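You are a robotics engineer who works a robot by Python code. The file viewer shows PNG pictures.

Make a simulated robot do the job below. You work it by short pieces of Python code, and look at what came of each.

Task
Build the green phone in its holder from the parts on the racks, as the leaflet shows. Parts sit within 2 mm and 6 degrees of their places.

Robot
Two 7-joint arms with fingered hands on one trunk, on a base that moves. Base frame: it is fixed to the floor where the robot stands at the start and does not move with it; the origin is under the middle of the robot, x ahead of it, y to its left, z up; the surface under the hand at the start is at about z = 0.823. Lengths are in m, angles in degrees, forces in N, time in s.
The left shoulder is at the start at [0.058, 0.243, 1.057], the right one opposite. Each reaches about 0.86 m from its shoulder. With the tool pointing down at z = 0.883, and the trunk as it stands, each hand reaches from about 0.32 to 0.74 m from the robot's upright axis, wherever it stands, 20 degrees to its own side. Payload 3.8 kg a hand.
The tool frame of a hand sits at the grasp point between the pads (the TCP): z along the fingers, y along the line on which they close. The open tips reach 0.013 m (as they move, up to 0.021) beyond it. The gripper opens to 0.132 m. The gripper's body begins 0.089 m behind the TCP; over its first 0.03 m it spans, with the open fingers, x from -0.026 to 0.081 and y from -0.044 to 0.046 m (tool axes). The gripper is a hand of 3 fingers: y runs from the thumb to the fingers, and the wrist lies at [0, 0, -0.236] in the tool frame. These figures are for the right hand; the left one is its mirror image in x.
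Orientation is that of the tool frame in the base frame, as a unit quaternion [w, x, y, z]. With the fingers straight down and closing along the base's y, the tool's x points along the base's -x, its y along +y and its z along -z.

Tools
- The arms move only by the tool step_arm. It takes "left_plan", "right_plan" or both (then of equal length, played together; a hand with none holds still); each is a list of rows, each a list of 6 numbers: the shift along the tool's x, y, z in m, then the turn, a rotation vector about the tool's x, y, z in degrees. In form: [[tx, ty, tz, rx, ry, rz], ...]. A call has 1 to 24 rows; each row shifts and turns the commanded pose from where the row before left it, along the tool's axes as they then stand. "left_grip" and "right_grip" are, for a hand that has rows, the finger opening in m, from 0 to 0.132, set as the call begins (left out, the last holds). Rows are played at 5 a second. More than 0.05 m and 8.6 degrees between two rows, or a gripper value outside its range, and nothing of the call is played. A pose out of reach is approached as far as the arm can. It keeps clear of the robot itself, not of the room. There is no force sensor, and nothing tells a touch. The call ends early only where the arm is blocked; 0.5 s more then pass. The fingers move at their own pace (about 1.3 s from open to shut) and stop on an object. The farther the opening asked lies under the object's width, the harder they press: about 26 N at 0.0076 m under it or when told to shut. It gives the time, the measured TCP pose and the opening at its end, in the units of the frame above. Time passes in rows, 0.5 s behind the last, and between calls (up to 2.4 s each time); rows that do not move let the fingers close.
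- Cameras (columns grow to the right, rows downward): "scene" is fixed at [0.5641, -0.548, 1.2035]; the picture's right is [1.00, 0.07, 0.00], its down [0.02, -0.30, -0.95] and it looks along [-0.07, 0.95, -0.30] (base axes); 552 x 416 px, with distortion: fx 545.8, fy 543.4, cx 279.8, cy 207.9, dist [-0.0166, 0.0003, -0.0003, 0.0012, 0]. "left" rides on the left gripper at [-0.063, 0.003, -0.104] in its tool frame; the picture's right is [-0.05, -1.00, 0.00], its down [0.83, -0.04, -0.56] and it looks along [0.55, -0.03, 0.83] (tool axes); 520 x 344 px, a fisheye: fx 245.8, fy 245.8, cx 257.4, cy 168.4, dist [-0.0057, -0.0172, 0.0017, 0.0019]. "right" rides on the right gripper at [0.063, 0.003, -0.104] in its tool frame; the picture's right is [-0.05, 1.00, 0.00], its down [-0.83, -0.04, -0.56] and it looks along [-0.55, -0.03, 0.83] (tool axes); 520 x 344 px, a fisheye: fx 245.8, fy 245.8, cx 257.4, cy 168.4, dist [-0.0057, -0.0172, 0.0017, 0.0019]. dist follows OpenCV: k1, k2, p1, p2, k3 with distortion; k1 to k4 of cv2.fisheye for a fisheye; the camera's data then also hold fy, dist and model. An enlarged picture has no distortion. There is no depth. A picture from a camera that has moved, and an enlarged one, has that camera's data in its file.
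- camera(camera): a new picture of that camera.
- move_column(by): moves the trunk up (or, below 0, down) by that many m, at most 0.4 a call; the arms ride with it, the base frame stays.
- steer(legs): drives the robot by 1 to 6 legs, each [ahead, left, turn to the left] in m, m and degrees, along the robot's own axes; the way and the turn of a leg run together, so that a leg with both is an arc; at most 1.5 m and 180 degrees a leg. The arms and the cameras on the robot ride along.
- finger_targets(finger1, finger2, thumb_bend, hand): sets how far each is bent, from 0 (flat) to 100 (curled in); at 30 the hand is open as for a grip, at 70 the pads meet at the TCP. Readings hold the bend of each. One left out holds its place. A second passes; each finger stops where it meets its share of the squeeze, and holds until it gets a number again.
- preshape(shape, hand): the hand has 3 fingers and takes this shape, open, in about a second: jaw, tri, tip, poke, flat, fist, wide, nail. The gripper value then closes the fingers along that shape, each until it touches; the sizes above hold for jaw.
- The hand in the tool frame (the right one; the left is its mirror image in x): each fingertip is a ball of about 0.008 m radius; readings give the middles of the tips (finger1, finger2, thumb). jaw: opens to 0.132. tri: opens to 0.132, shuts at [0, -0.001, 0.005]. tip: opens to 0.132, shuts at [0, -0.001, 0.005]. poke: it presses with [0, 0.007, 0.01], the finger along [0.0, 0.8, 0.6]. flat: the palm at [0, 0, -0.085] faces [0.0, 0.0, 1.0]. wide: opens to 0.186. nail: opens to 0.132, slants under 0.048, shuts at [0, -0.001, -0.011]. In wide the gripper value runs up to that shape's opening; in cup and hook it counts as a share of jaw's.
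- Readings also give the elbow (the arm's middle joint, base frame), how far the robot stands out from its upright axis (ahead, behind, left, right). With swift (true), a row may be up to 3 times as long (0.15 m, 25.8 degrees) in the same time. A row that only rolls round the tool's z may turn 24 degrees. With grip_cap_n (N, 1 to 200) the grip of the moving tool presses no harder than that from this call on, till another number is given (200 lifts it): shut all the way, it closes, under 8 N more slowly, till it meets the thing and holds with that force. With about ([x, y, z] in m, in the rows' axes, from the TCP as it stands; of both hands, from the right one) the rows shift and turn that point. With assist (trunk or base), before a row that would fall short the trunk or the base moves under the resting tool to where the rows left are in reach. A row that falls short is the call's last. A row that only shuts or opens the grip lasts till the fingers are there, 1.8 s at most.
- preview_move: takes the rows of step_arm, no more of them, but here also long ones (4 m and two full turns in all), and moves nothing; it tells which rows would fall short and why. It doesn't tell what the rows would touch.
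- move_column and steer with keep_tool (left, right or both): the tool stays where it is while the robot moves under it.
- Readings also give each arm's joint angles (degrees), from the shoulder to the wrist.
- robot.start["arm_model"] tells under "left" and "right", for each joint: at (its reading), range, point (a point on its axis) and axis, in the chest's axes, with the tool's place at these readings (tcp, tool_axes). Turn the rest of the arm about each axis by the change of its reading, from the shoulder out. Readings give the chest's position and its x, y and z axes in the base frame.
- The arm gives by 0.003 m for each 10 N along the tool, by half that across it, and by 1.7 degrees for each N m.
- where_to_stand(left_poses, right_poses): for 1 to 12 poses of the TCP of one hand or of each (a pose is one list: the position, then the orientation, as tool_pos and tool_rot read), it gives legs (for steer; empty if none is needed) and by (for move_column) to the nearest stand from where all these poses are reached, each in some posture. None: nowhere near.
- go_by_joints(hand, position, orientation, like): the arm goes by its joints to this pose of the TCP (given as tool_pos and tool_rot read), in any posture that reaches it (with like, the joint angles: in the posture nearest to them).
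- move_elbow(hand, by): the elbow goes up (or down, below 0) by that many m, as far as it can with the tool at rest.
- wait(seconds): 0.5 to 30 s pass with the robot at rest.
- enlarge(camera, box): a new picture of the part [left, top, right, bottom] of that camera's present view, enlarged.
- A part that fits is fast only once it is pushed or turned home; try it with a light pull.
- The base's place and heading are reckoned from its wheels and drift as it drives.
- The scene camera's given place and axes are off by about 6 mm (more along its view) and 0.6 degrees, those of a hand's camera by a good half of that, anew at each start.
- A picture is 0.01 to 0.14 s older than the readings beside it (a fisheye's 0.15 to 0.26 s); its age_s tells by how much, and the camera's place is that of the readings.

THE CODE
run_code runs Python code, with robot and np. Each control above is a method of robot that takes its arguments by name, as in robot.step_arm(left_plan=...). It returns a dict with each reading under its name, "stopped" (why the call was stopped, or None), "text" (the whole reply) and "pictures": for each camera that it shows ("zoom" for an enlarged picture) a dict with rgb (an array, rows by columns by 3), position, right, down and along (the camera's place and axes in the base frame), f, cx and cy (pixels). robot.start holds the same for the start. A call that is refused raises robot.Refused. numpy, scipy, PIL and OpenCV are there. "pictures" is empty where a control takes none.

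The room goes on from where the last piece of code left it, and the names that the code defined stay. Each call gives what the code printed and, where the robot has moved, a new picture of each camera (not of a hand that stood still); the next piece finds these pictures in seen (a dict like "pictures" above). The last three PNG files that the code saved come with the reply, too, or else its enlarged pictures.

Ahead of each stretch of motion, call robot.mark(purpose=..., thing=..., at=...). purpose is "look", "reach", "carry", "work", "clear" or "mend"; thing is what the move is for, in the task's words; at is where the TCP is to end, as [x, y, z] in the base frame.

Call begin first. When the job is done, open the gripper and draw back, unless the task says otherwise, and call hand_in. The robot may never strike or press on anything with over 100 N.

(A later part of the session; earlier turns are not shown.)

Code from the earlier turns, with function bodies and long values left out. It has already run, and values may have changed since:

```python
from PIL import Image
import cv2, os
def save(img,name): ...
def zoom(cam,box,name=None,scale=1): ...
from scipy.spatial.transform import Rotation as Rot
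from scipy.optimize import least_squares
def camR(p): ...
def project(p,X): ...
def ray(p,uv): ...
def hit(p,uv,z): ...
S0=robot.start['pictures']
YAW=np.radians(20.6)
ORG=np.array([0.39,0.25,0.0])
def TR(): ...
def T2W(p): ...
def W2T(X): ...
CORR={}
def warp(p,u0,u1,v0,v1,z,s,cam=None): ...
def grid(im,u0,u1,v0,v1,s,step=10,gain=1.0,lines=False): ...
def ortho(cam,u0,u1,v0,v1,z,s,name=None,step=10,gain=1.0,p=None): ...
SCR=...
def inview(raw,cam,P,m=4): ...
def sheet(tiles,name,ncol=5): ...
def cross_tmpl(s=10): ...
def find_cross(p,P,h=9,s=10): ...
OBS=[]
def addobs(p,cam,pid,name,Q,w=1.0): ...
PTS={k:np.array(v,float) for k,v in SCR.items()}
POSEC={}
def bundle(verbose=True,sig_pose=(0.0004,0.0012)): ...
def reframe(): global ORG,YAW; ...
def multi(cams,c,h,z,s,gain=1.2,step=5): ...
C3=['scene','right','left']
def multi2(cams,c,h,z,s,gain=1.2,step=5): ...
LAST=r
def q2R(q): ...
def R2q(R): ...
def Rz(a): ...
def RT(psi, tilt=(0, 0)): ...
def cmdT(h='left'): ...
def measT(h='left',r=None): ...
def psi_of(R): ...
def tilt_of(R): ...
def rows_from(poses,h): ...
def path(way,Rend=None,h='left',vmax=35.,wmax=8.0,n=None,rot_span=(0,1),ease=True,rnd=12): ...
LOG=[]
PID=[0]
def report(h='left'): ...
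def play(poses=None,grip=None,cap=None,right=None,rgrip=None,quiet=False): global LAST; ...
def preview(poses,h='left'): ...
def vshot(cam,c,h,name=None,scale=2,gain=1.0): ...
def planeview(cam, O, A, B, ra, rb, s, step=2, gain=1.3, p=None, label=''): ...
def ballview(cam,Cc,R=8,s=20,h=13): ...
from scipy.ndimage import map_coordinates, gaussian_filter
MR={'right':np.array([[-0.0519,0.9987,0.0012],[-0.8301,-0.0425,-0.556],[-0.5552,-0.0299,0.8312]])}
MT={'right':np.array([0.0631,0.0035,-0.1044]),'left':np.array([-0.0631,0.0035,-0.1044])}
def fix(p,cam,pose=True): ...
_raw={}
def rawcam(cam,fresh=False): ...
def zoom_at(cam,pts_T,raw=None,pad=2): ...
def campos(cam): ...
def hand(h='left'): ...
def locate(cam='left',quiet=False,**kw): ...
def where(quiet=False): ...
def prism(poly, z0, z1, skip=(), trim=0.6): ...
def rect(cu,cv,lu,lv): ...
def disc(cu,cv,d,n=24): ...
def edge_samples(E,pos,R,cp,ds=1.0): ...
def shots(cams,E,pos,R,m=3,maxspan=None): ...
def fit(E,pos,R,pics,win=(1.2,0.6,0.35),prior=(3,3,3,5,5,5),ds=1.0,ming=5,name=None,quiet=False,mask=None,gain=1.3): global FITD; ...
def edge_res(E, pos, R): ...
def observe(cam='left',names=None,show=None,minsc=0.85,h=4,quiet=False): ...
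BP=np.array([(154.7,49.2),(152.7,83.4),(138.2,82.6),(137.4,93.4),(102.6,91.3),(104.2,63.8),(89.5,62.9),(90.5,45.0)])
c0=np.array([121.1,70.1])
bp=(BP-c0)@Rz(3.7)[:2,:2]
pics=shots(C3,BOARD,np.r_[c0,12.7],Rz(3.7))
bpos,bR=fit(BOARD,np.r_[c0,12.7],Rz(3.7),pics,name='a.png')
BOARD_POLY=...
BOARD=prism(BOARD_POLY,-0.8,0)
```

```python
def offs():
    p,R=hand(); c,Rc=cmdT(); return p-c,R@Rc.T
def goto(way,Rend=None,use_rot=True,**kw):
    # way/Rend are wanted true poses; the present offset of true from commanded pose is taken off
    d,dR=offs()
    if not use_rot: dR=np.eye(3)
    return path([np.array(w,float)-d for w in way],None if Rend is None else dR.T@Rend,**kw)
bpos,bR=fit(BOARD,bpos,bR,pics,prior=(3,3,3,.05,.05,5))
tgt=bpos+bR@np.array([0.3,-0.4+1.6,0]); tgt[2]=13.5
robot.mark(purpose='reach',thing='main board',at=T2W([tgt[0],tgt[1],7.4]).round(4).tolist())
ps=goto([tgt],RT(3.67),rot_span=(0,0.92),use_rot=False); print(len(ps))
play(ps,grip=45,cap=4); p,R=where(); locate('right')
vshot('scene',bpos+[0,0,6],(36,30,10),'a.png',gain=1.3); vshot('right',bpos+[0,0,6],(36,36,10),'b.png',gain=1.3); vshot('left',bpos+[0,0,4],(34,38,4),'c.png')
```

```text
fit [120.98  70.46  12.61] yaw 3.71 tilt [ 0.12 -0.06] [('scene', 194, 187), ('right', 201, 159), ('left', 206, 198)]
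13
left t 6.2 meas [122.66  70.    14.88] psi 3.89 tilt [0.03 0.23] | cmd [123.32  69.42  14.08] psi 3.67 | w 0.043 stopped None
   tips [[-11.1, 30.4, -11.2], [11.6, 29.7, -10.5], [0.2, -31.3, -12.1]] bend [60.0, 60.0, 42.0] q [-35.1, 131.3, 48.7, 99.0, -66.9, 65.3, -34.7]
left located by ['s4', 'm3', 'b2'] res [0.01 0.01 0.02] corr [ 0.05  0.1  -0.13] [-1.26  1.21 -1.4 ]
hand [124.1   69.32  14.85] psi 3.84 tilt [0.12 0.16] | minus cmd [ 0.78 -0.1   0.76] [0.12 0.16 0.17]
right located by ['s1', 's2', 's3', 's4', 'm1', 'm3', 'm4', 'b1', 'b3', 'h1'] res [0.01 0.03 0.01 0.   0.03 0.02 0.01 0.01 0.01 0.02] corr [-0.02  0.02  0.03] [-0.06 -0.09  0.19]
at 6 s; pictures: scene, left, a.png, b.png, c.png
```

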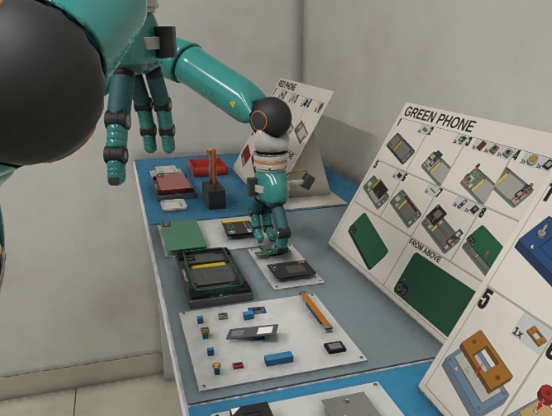

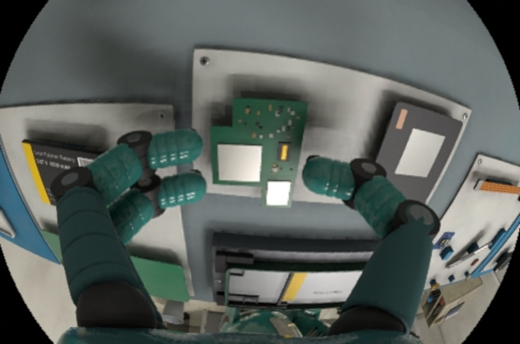

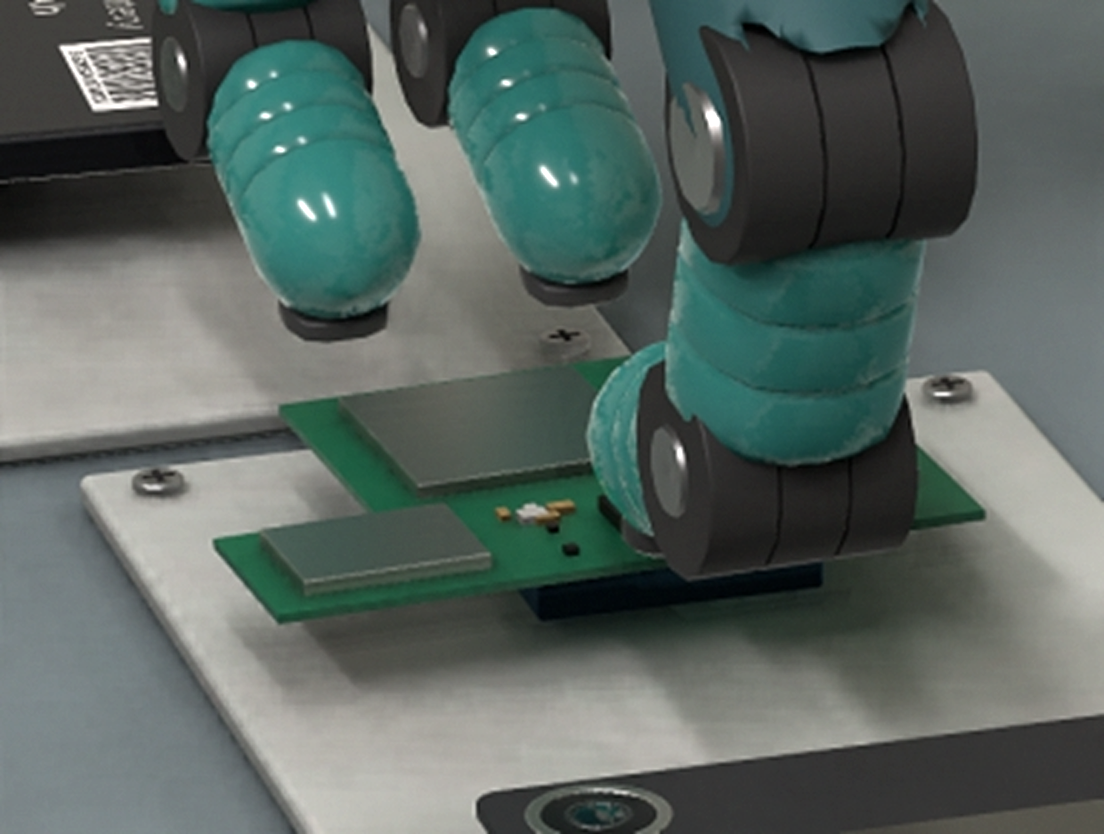

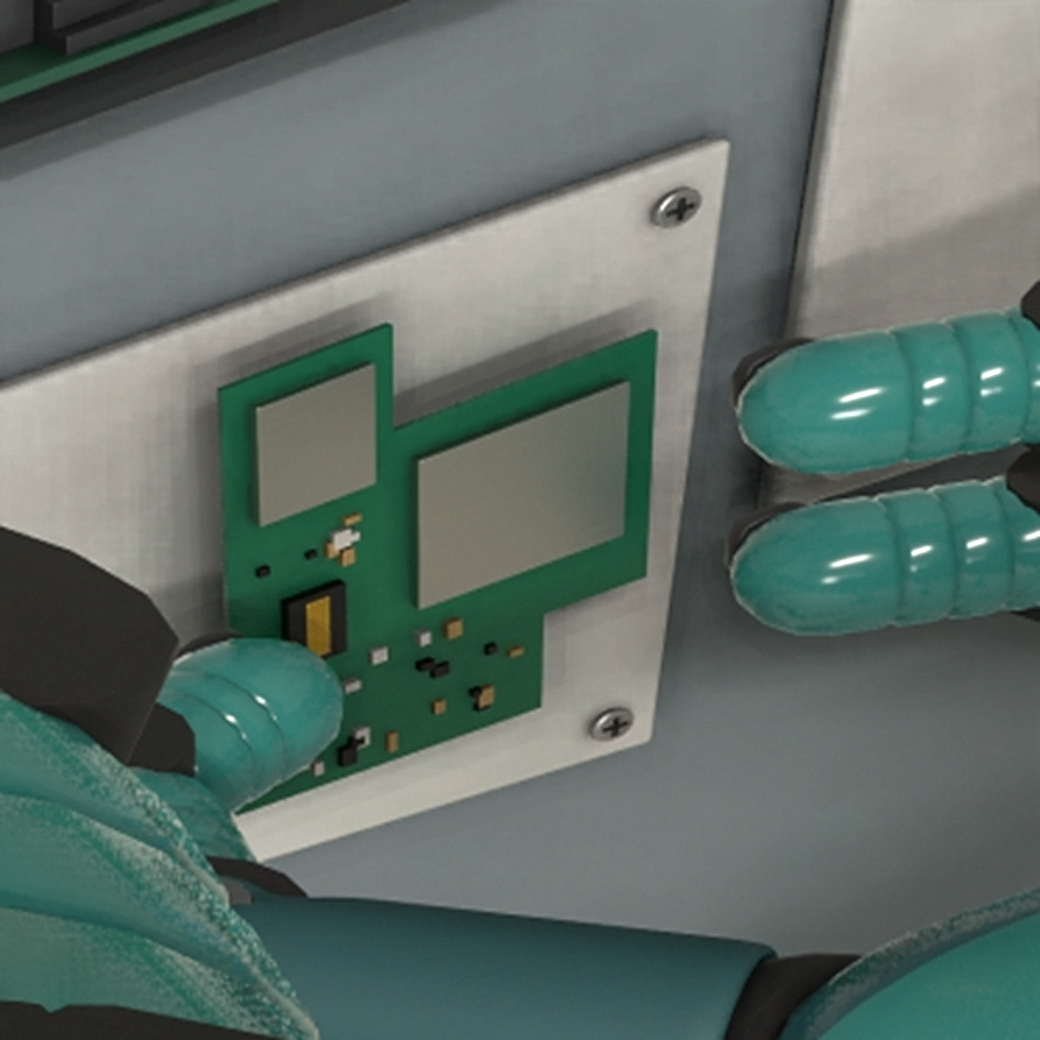

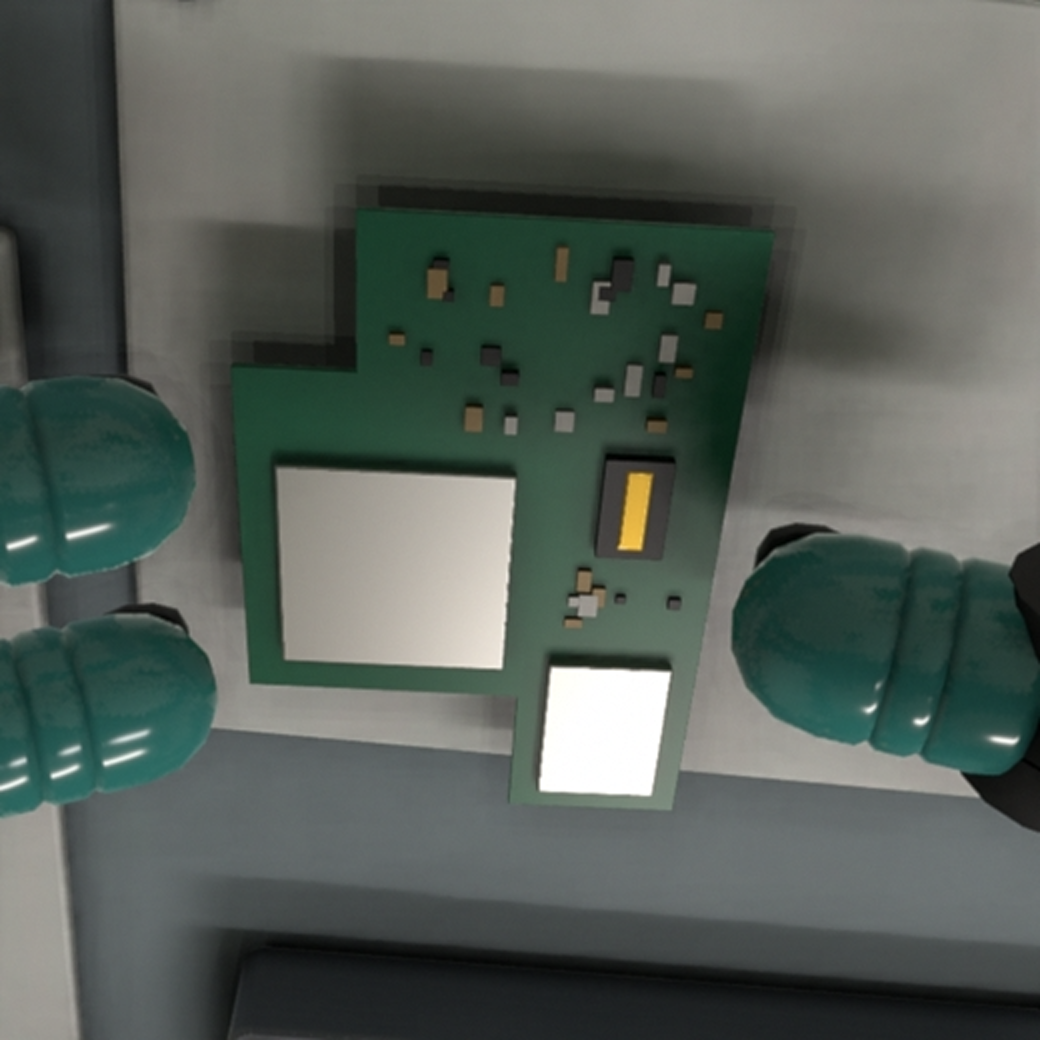

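```python
observe('left',show='c.png',h=5)
s=bundle(); reframe(); print(np.degrees(YAW),ORG); print({k:(np.degrees(v[:3]).round(2).tolist(),(v[3:]*1000).round(2).tolist()) for k,v in POSEC.items()})
p,R=where(); print(measT()[0])
pics=shots(C3,BOARD,bpos,bR); bpos,bR=fit(BOARD,bpos,bR,pics,prior=(3,3,3,.05,.05,5))
for pc in pics: fit(BOARD,bpos,bR,[pc],prior=(3,3,.01,.05,.05,5))
tips=[p+R@np.array(t)*1000 for t in LAST['left_fingertips']]
sheet([ballview(c,t,s=16) for c in C3 for t in tips],'a.png',3)
```

```text
left [('m2', [0.02, 0.02]), ('h2', [0.01, 0.13])]
scene rot deg [ 0.24 -0.18 -0.39] dt mm [ -0.8   -2.84 -14.86] sd [0.02 0.09 0.04] [1.61 1.43 2.18]
right rot deg [-0.12  0.15  0.2 ] dt mm [-1.13 -2.08  1.15] sd [0.06 0.07 0.09] [0.88 1.05 1.4 ]
left rot deg [-0.04  0.1   0.01] dt mm [ 1.    0.29 -0.83] sd [0.06 0.07 0.09] [0.44 0.88 1.27]
rms 0.036 worst [('left', 0, 'm4', np.float64(0.18)), ('left', 0, 'b2', np.float64(0.16)), ('scene', 0, 'h1', np.float64(0.04)), ('left', 2, 'b2', np.float64(0.03)), ('scene', 0, 'b3', np.float64(0.03))]
20.641899414131338 [ 0.3919  0.2537 -0.0013]
{('left', 0): ([-0.01, 0.02, 0.05], [0.3, -0.11, 0.07]), ('right', 0): ([-0.0, -0.0, 0.0], [0.02, -0.07, -0.1]), ('left', 1): ([-0.03, -0.06, 0.02], [-0.07, -0.16, 0.62]), ('right', 1): ([-0.0, 0.02, 0.01], [-0.02, 0.08, 0.08]), ('left', 2): ([0.03, 0.05, -0.08], [-0.18, 0.29, -0.83]), ('right', 2): ([-0.01, 0.01, 0.01], [-0.05, -0.08, 0.04])}
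left located by ['s4', 'm3', 'b2', 'm2', 'h2'] res [0.02 0.02 0.02 0.01 0.03] corr [ 0.02  0.07 -0.08] [-0.12  0.33 -0.87]
hand [124.98  69.62  15.37] psi 3.86 tilt [0.12 0.17] | minus cmd [ 1.95 -0.34  0.32] [0.12 0.17 0.12]
[122.3707  70.5387  15.8505]
fit [121.47  70.69  12.78] yaw 3.74 tilt [ 0.16 -0.26] [('scene', 150, 99), ('right', 178, 144), ('left', 182, 105)]
fit [121.6   70.53  12.78] yaw 3.29 tilt [ 0.27 -0.25] [('scene', 152, 111)]
fit [121.43  70.7   12.78] yaw 3.64 tilt [ 0.13 -0.3 ] [('right', 182, 147)]
fit [121.8   70.69  12.8 ] yaw 3.96 tilt [ 0.12 -0.09] [('left', 199, 114)]
at 6 s; pictures: c.png, a.png
```

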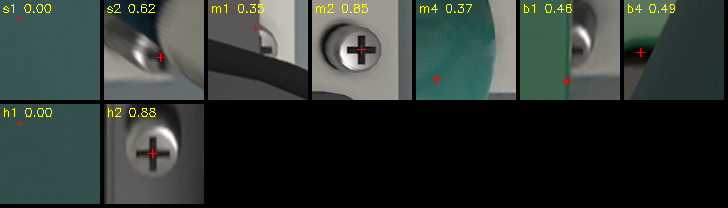

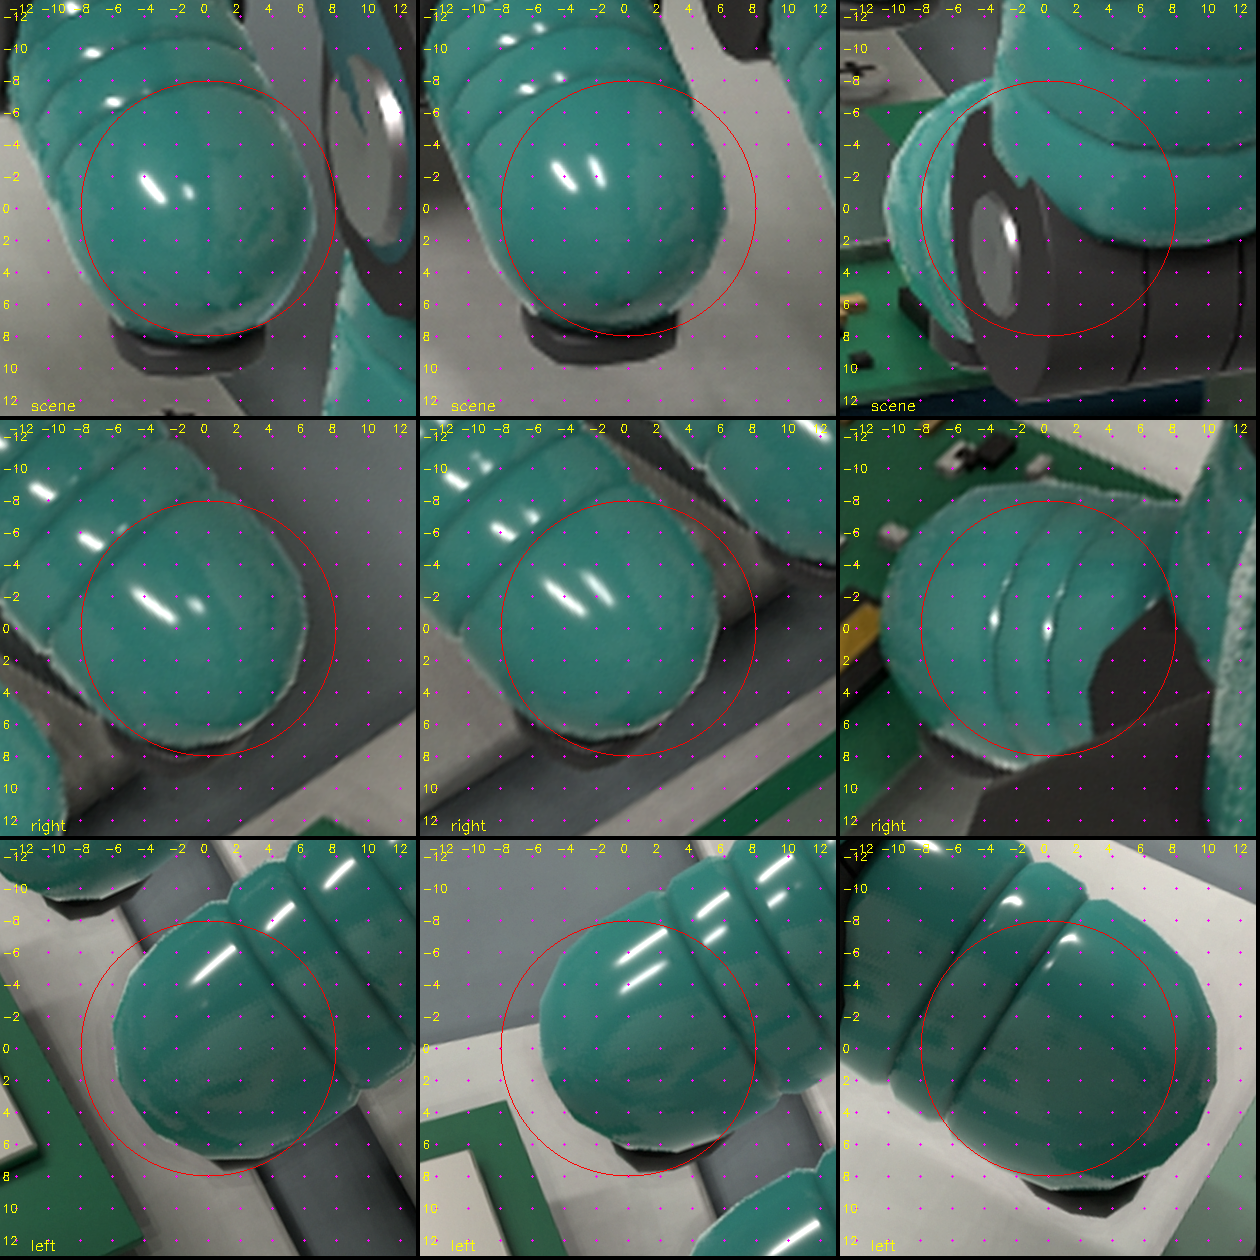

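```python
import inspect
def bundle(verbose=True,sig_pose=(0.0008,0.0015)):
    cams=['scene','right','left']; names=sorted({o['name'] for o in OBS}); 
    poses=sorted({(o['cam'],o['pid']) for o in OBS if o['cam']!='scene'})
    ni={n:i for i,n in enumerate(names)}; pi={n:i for i,n in enumerate(poses)}
    x0=np.concatenate([np.concatenate([np.r_[CORR[c][0],CORR[c][1]] for c in cams]),np.concatenate([PTS[n] for n in names])/1000,np.zeros(6*len(poses))])
    ci=np.array([cams.index(o['cam']) for o in OBS]); nn=np.array([ni[o['name']] for o in OBS]); pp=np.array([pi.get((o['cam'],o['pid']),-1) for o in OBS])
    Rs=np.array([o['R'] for o in OBS]); Ps=np.array([o['pos'] for o in OBS]); D=np.array([o['d'] for o in OBS]); Wt=np.array([o['w'] for o in OBS])
    def f(x,raw=False):
        C=x[:18].reshape(3,6); X=x[18:18+3*len(names)].reshape(-1,3); Pz=np.vstack([x[18+3*len(names):].reshape(-1,6),np.zeros(6)])
        cc=C[ci]+Pz[pp]; Xw=T2W(X[nn]*1000)
        loc=np.einsum('nij,nj->ni',Rs,Xw-Ps)-cc[:,3:]
        loc=Rot.from_rotvec(cc[:,:3]).apply(loc); dist=np.linalg.norm(loc,axis=1,keepdims=True)
        e=np.cross(loc/dist,D)*dist*1000
        if raw: return e
        r=[(e*Wt[:,None]/0.05).ravel()]
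        r.append(C[0]/np.array([.006,.006,.006,.003,.003,.007]))
        for i in(1,2): r.append(C[i]/np.array([.0035,.0035,.0035,.002,.002,.003]))
        r.append((Pz[:-1]/np.array([sig_pose[1]]*3+[sig_pose[0]]*3)).ravel())
        zs=np.array([X[ni[n],2] for n in names if n in SCR and n[0]!='h'])*1000; r.append((zs-zs.mean())/0.005); r.append([(zs.mean()-4)/3])
        r.append([(X[ni['h1'],2]-X[ni['h2'],2])*1000/0.02,(np.linalg.norm(X[ni['h1']]-X[ni['h2']])*1000-176.04)/0.002])
        return np.concatenate(r)
    s=least_squares(f,x0,x_scale=1e-3,loss='soft_l1',f_scale=2.0); x=s.x
    for i,c in enumerate(cams): CORR[c]=(x[6*i:6*i+3],x[6*i+3:6*i+6])
    for n in names: PTS[n]=x[18+3*ni[n]:21+3*ni[n]]*1000
    for q in poses: POSEC[q]=x[18+3*len(names)+6*pi[q]:][:6]
    e=np.linalg.norm(f(x,True),axis=1)
    for i,c in enumerate(cams): print(c,'rot deg',np.degrees(CORR[c][0]).round(2),'dt mm',(CORR[c][1]*1000).round(2))
    print('rms',np.sqrt((e**2).mean()).round(3),'worst',[(OBS[i]['cam'],OBS[i]['pid'],OBS[i]['name'],e[i].round(2)) for i in np.argsort(-e)[:5]])
OBS[:]=[o for o in OBS if o['w']>0.9]
bundle(); reframe(); print(np.degrees(YAW),ORG); print({k:(np.degrees(v[:3]).round(2).tolist(),(v[3:]*1000).round(2).tolist()) for k,v in POSEC.items()})
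for k,v in PTS.items(): print(k,v.round(2),end='; ')
p,R=where(); print(measT()[0])
bpos,bR=fit(BOARD,[121,70.46,12.6],Rz(3.7),pics,prior=(3,3,3,.05,.05,5))
for pc in pics: fit(BOARD,bpos,bR,[pc],prior=(3,3,.01,.05,.05,5))
def fit_ball(C0,tipdir,pics,R0=7.8,half=75,quiet=False,freeR=True):
    x=np.r_[C0,R0]; tiles=[]
    for w in(2.5,1.0,0.5):
        D=[]
        for pc in pics:
            if 'sm' not in pc: pc['sm']=gaussian_filter(np.sqrt(pc['rgb'].astype(np.float32)+8)*16,(0.8,0.8,0))
            q=fix(pc,pc['cam']); cp=W2T(q['position']); d=x[:3]-cp; L=np.linalg.norm(d); d/=L
            a=tipdir-d*(tipdir@d); a/=np.linalg.norm(a); b=np.cross(d,a); rays=[]
            for ang in np.radians(np.linspace(-half,half,31)):
                e=a*np.cos(ang)+b*np.sin(ang); rr=np.arange(x[3]-w,x[3]+w,0.04)
                uv=project(q,T2W(x[:3]+rr[:,None]*e)); pr=np.stack([map_coordinates(pc['sm'][...,c],[uv[:,1],uv[:,0]],order=1,mode='nearest') for c in range(3)],-1)
                t=(pr[:,1]+pr[:,2])/2-pr[:,0]; g=t[:-6]-t[6:]; j=g.argmax()
                if t[:3].mean()>18 and t[-3:].mean()<t[:3].mean()-12:
                    lev=(t[:3].mean()+t[-3:].mean())/2; j=np.where(t>lev)[0].max(); v=x[:3]+rr[j]*e-cp; rays.append(v/np.linalg.norm(v))
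            if rays: D.append((cp,np.array(rays)))
        def f(y): return np.r_[np.concatenate([np.linalg.norm(np.cross(y[:3]-cp,r),axis=1)-y[3] for cp,r in D])/0.1,(y[:3]-C0)/3,(y[3]-R0)/(0.2 if freeR else 0.001)]
        s=least_squares(f,x,loss='cauchy',f_scale=max(1.5,w*3)); x=s.x
    if not quiet: print('ball',x.round(2),[len(r) for _,r in D],'rms',np.median(np.abs(s.fun[:-4])).round(2)*.1)
    return x
def balls(cams=C3,R0s=(7.7,7.7,8.4),freeR=False,quiet=True,shift=(0,0,0)):
    p,R=hand(); out=[]
    for i,t in enumerate(LAST['left_fingertips']):
        C0=p+R@(np.array(t)*1000+shift); sg=-1 if i<2 else 1
        ps_=[zoom_at(c,[C0+11*np.array([a,b,d]) for a in(-1,1) for b in(-1,1) for d in(-1,1)]) for c in cams]
        x=fit_ball(C0,R@np.array([0,sg*0.94,0.34]),ps_,R0s[i],quiet=quiet,freeR=freeR); out.append(x)
        print(['f1','f2','th'][i],'table',x[:3].round(2),'hand',(R.T@(x[:3]-p)).round(2),'R',x[3].round(2),'read',(np.array(t)*1000).round(1))
    return np.array(out)
B=balls(freeR=True,quiet=False,shift=(1,1.5,0))
```

```text
scene rot deg [ 0.23 -0.13 -0.38] dt mm [-0.27 -2.89 -8.5 ]
right rot deg [-0.14  0.12  0.24] dt mm [ 0.8  -1.71  3.02]
left rot deg [-0.03  0.07  0.04] dt mm [ 1.12  0.18 -0.32]
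rms 0.013 worst [('scene', 0, 's2', np.float64(0.03)), ('scene', 0, 'b3', np.float64(0.03)), ('scene', 0, 'm1', np.float64(0.03)), ('left', 0, 'h1', np.float64(0.02)), ('right', 0, 's4', np.float64(0.02))]
20.690179069152848 [ 0.3923  0.2542 -0.0004]
{('left', 0): ([-0.02, 0.02, 0.07], [0.58, -0.97, 0.31]), ('right', 0): ([-0.01, -0.0, 0.01], [0.08, -0.14, -0.05]), ('left', 1): ([0.01, -0.08, 0.01], [-0.07, -0.04, 0.58]), ('right', 1): ([-0.01, 0.02, 0.01], [0.04, 0.04, 0.14]), ('left', 2): ([0.0, 0.07, -0.08], [-0.31, 1.09, -1.04]), ('right', 2): ([-0.01, 0.01, 0.02], [0.0, -0.15, 0.1])}
s1 [ -58.84 -108.13    4.  ]; s2 [ -58.51 -286.17    4.  ]; s3 [ 137.46 -285.84    4.  ]; s4 [ 137.16 -107.82    4.  ]; m1 [ 93.1  -63.88   4.  ]; m2 [167.1  -63.71   4.  ]; m3 [166.81  99.27   4.  ]; m4 [92.82 99.14  4.  ]; b1 [-57.2 120.9   4. ]; b2 [136.78 121.21   4.  ]; b3 [136.5  289.26   4.  ]; b4 [-57.55 289.06   4.  ]; h1 [  0.15 -88.02  15.19]; h2 [-0.15 88.02 15.18]; left located by ['s4', 'm3', 'b2', 'm2', 'h2'] res [0.01 0.02 0.02 0.01 0.01] corr [ 0.    0.07 -0.08] [-0.3   1.1  -1.05]
hand [123.7   69.11  14.6 ] psi 3.85 tilt [0.1  0.16] | minus cmd [ 1.24 -0.44  0.4 ] [0.1  0.16 0.16]
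[121.7965  70.1254  14.992 ]
fit [120.78  70.28  12.56] yaw 3.75 tilt [0.04 0.06] [('scene', 151, 118), ('right', 177, 155), ('left', 202, 191)]
fit [120.79  70.45  12.56] yaw 3.86 tilt [0.14 0.06] [('scene', 155, 130)]
fit [120.76  70.26  12.56] yaw 3.69 tilt [0.03 0.06] [('right', 176, 160)]
fit [120.79  70.28  12.56] yaw 3.79 tilt [0.04 0.02] [('left', 201, 189)]
ball [132.71 102.15  25.77   7.6 ] [14, 25, 28] rms 0.08900000000000001
f1 table [132.71 102.15  25.77] hand [-11.18  32.38 -11.13] R 7.6 read [-11.1  30.4 -11.2]
ball [109.87 100.15  26.06   7.51] [15, 30, 25] rms 0.065
f2 table [109.87 100.15  26.06] hand [ 11.74  31.92 -11.36] R 7.51 read [ 11.6  29.7 -10.5]
ball [124.78  40.68  26.98   7.71] [16, 15, 25] rms 0.09100000000000001
th table [124.78  40.68  26.98] hand [  0.86 -28.41 -12.44] R 7.71 read [  0.2 -31.3 -12.1]
at 6 s; pictures: 322_zoom.png, 323_zoom.png, 324_zoom.png
```

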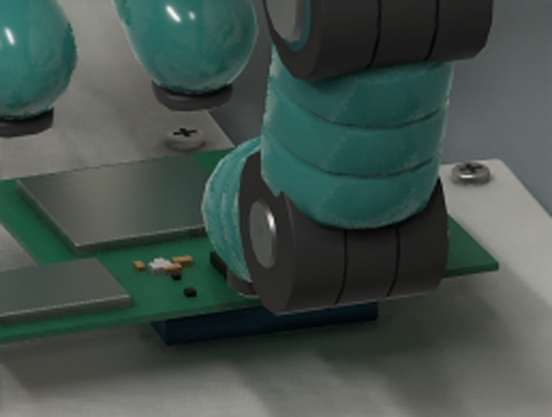

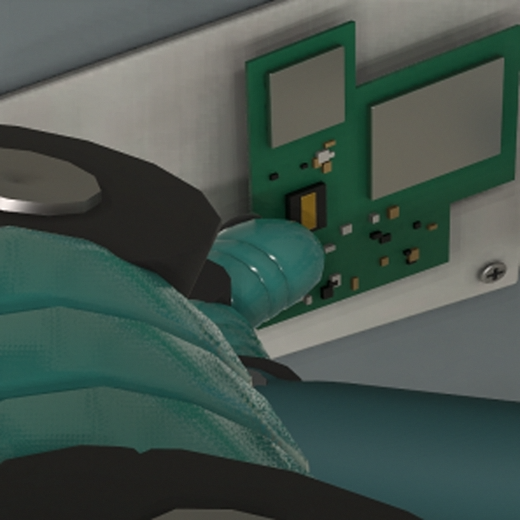

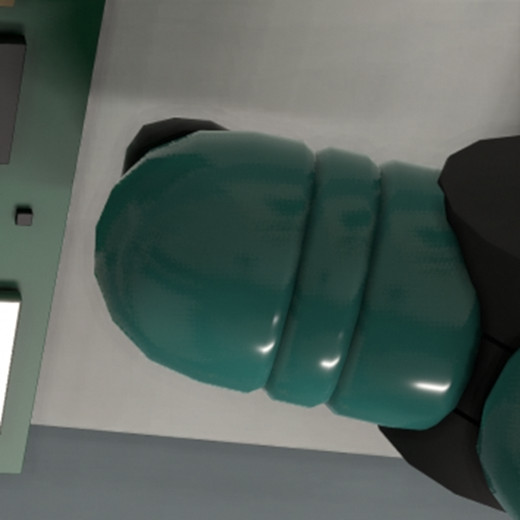

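```python
p,R=hand(); ex,ey,ez=R.T
T=[]
for i in(0,1):
    Cc=B[i,:3]
    for cam in('scene','right','left'):
        T.append(planeview(cam,Cc+ez*8.6,-ex,-ey,(-8,8),(-8,8),25,step=2,gain=1.6,label='f%d dz=8.6'%(i+1)))
sheet(T,'a.png',3)
T=[]
for cam in('scene','right','left'): T.append(planeview(cam,B[2,:3]+ez*8.6,-ex,-ey,(-8,8),(-8,8),25,step=2,gain=1.6,label='th dz=8.6'))
for i in(0,1): T.append(planeview('scene',B[i,:3]-ey*4.8,-ex,ez,(-8,8),(0,14),25,step=2,gain=2.2,label='f%d front plane'%(i+1)))
sheet(T,'b.png',3)
```

```text
at 6 s; pictures: a.png, b.png
```

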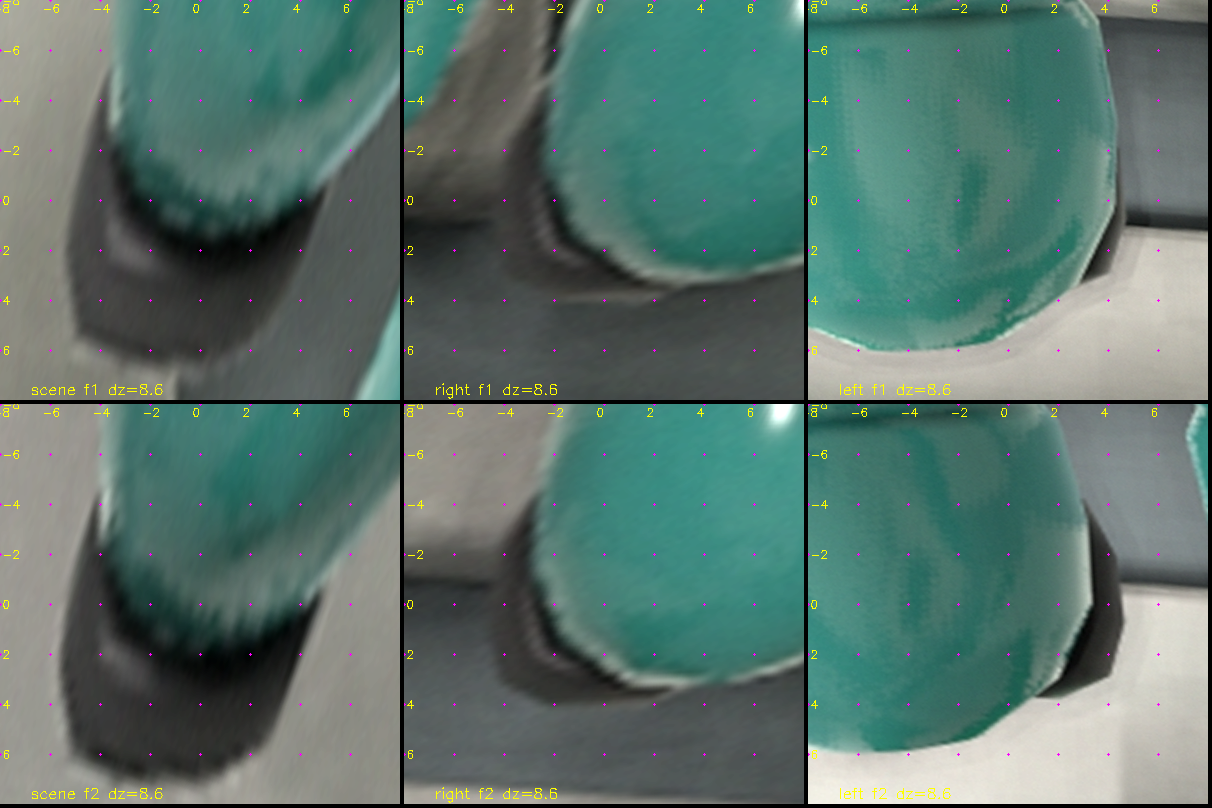

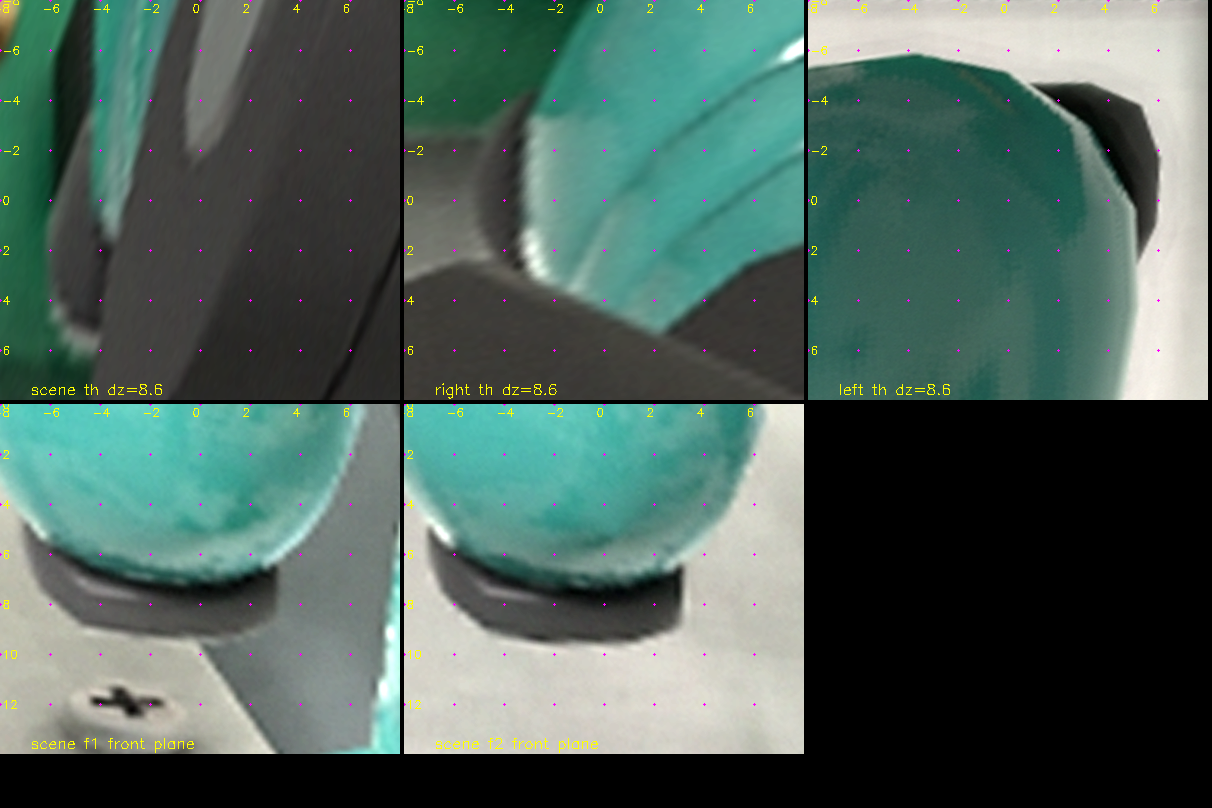

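```python
import glob,json
fs=sorted(glob.glob('*.png')); print(len(fs),fs[:12])
def loadpic(fn):
    im=Image.open(fn); return im.info,np.array(im.convert('RGB'))
for fn in fs:
    if 'zoom' not in fn and fn[0].isdigit(): print(fn,loadpic(fn)[0])
print(loadpic(fs[100])[0])
```

```text
3 ['a.png', 'b.png', 'c.png']
Traceback (most recent call last):
  File "code32", line 8, in <module>
    print(loadpic(fs[100])[0])
                  ~~^^^^^
IndexError: list index out of range
at 6 s; pictures: none, as the robot has not moved
```

```python
def hand_proj(raw,Ph):
    q=fix(raw,'left',pose=False); R=camR(q).T@MR['left']; o=q['position']-R@MT['left']
    return project(q,o+np.asarray(Ph)/1000@R.T)
T=[]
for raw,tp in[(S0['left'],robot.start['left_fingertips']),(_raw['left',1],LOG[0][2]['left_fingertips']),(_raw['left',2],LOG[1][2]['left_fingertips'])]:
    k=4; im=cv2.resize(raw['rgb'][100:230,80:430],None,fx=k,fy=k,interpolation=cv2.INTER_CUBIC)
    for i,t in enumerate(tp):
        Cc=np.array(t)*1000; d=Cc-MT['left']*1000; d/=np.linalg.norm(d); a=np.cross(d,[0,1,0]); a/=np.linalg.norm(a); b=np.cross(d,a)
        uv=hand_proj(raw,[Cc+(8 if i<2 else 8.7)*(a*np.cos(x)+b*np.sin(x)) for x in np.linspace(0,6.28,50)])
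        for u in uv: cv2.circle(im,tuple(np.round((u-[80,100]+.5)*k-.5).astype(int)),1,(255,0,0),-1)
    T.append(im)
sheet(T,'a.png',1)
```

```text
at 6 s; pictures: a.png
```

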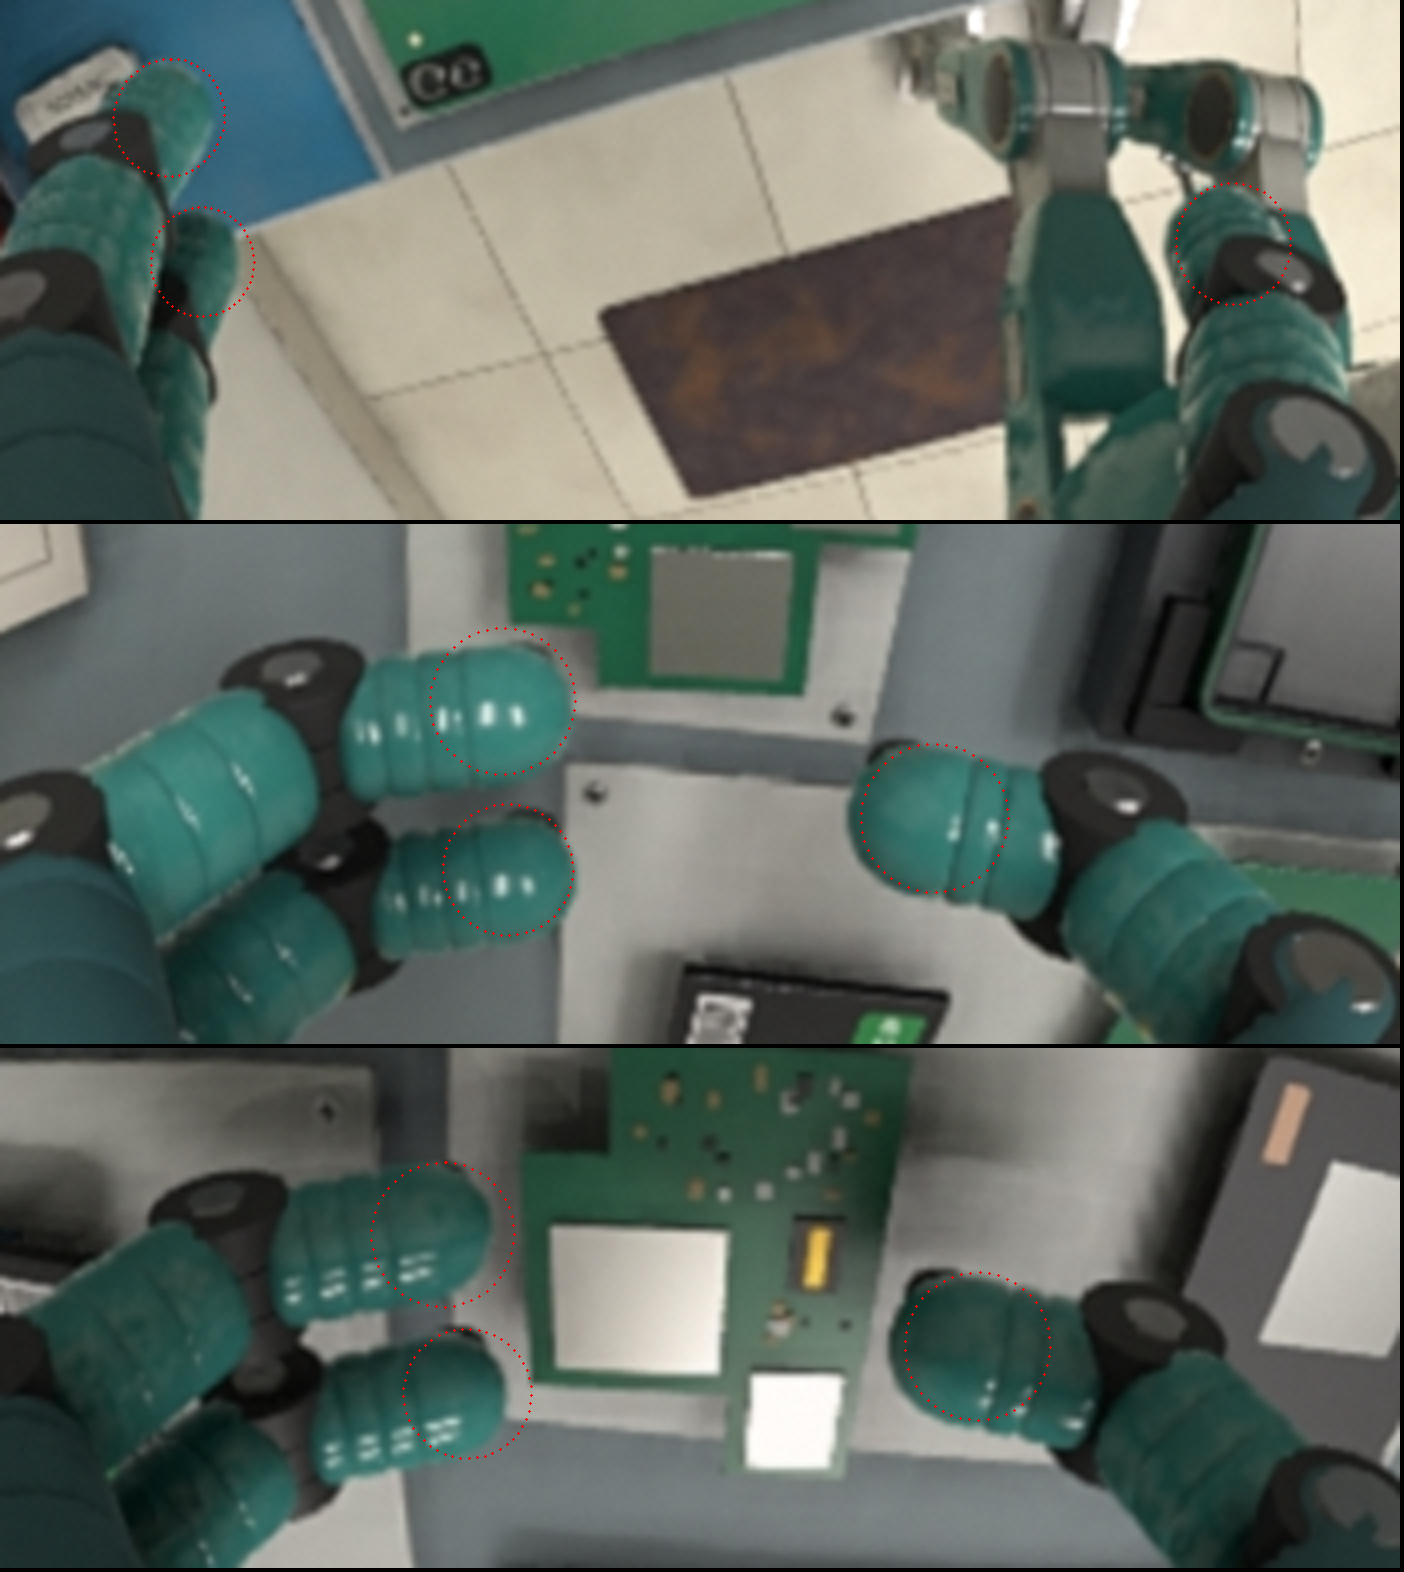

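```python
def nudge(d,rv=(0,0,0),n=None,about=None,extra=0,**kw):
    c,Rc=cmdT(); dR=Rot.from_rotvec(np.radians(rv)).as_matrix(); d=np.array(d,float)
    if about is not None:
        p,_=hand(); d=d+(dR@(p-about)-(p-about))
    ps=path([c+d],dR@Rc,n=n,vmax=kw.pop('vmax',4.))
    return play(ps+[ps[-1]]*extra,**kw)
p0,_=hand()
nudge([-1.9,-0.6,-5.0],n=3); p,R=where(); locate('right',True); print('moved',p-p0)
def look3(c,h,gain=1.4,cams=C3):
    for cam,n in zip(cams,'abc'): vshot(cam,c,h,n+'.png',gain=gain if cam!='left' else 1.1)
look3(bpos+[0,0,3],(22,30,5))
```

```text
left t 7.1 meas [121.13  69.2   10.39] psi 3.80 tilt [-0.06  0.36] | cmd [120.56  68.95   9.2 ] psi 3.69 | w 0.043 stopped None
   tips [[-11.1, 30.4, -11.2], [11.6, 29.7, -10.5], [0.2, -31.3, -12.1]] bend [60.0, 60.0, 42.0] q [-35.4, 131.4, 48.5, 99.6, -67.3, 64.5, -34.4]
left located by ['m2', 'm3', 'b2'] res [0.01 0.01 0.01] corr [-0.01 -0.06  0.14] [-0.38  0.17 -2.24]
hand [122.14  68.69  10.02] psi 3.87 tilt [0.12 0.12] | minus cmd [ 1.58 -0.25  0.83] [0.12 0.12 0.18]
moved [-1.556  -0.4126 -4.5752]
at 7 s; pictures: scene, left, a.png, b.png, c.png
```

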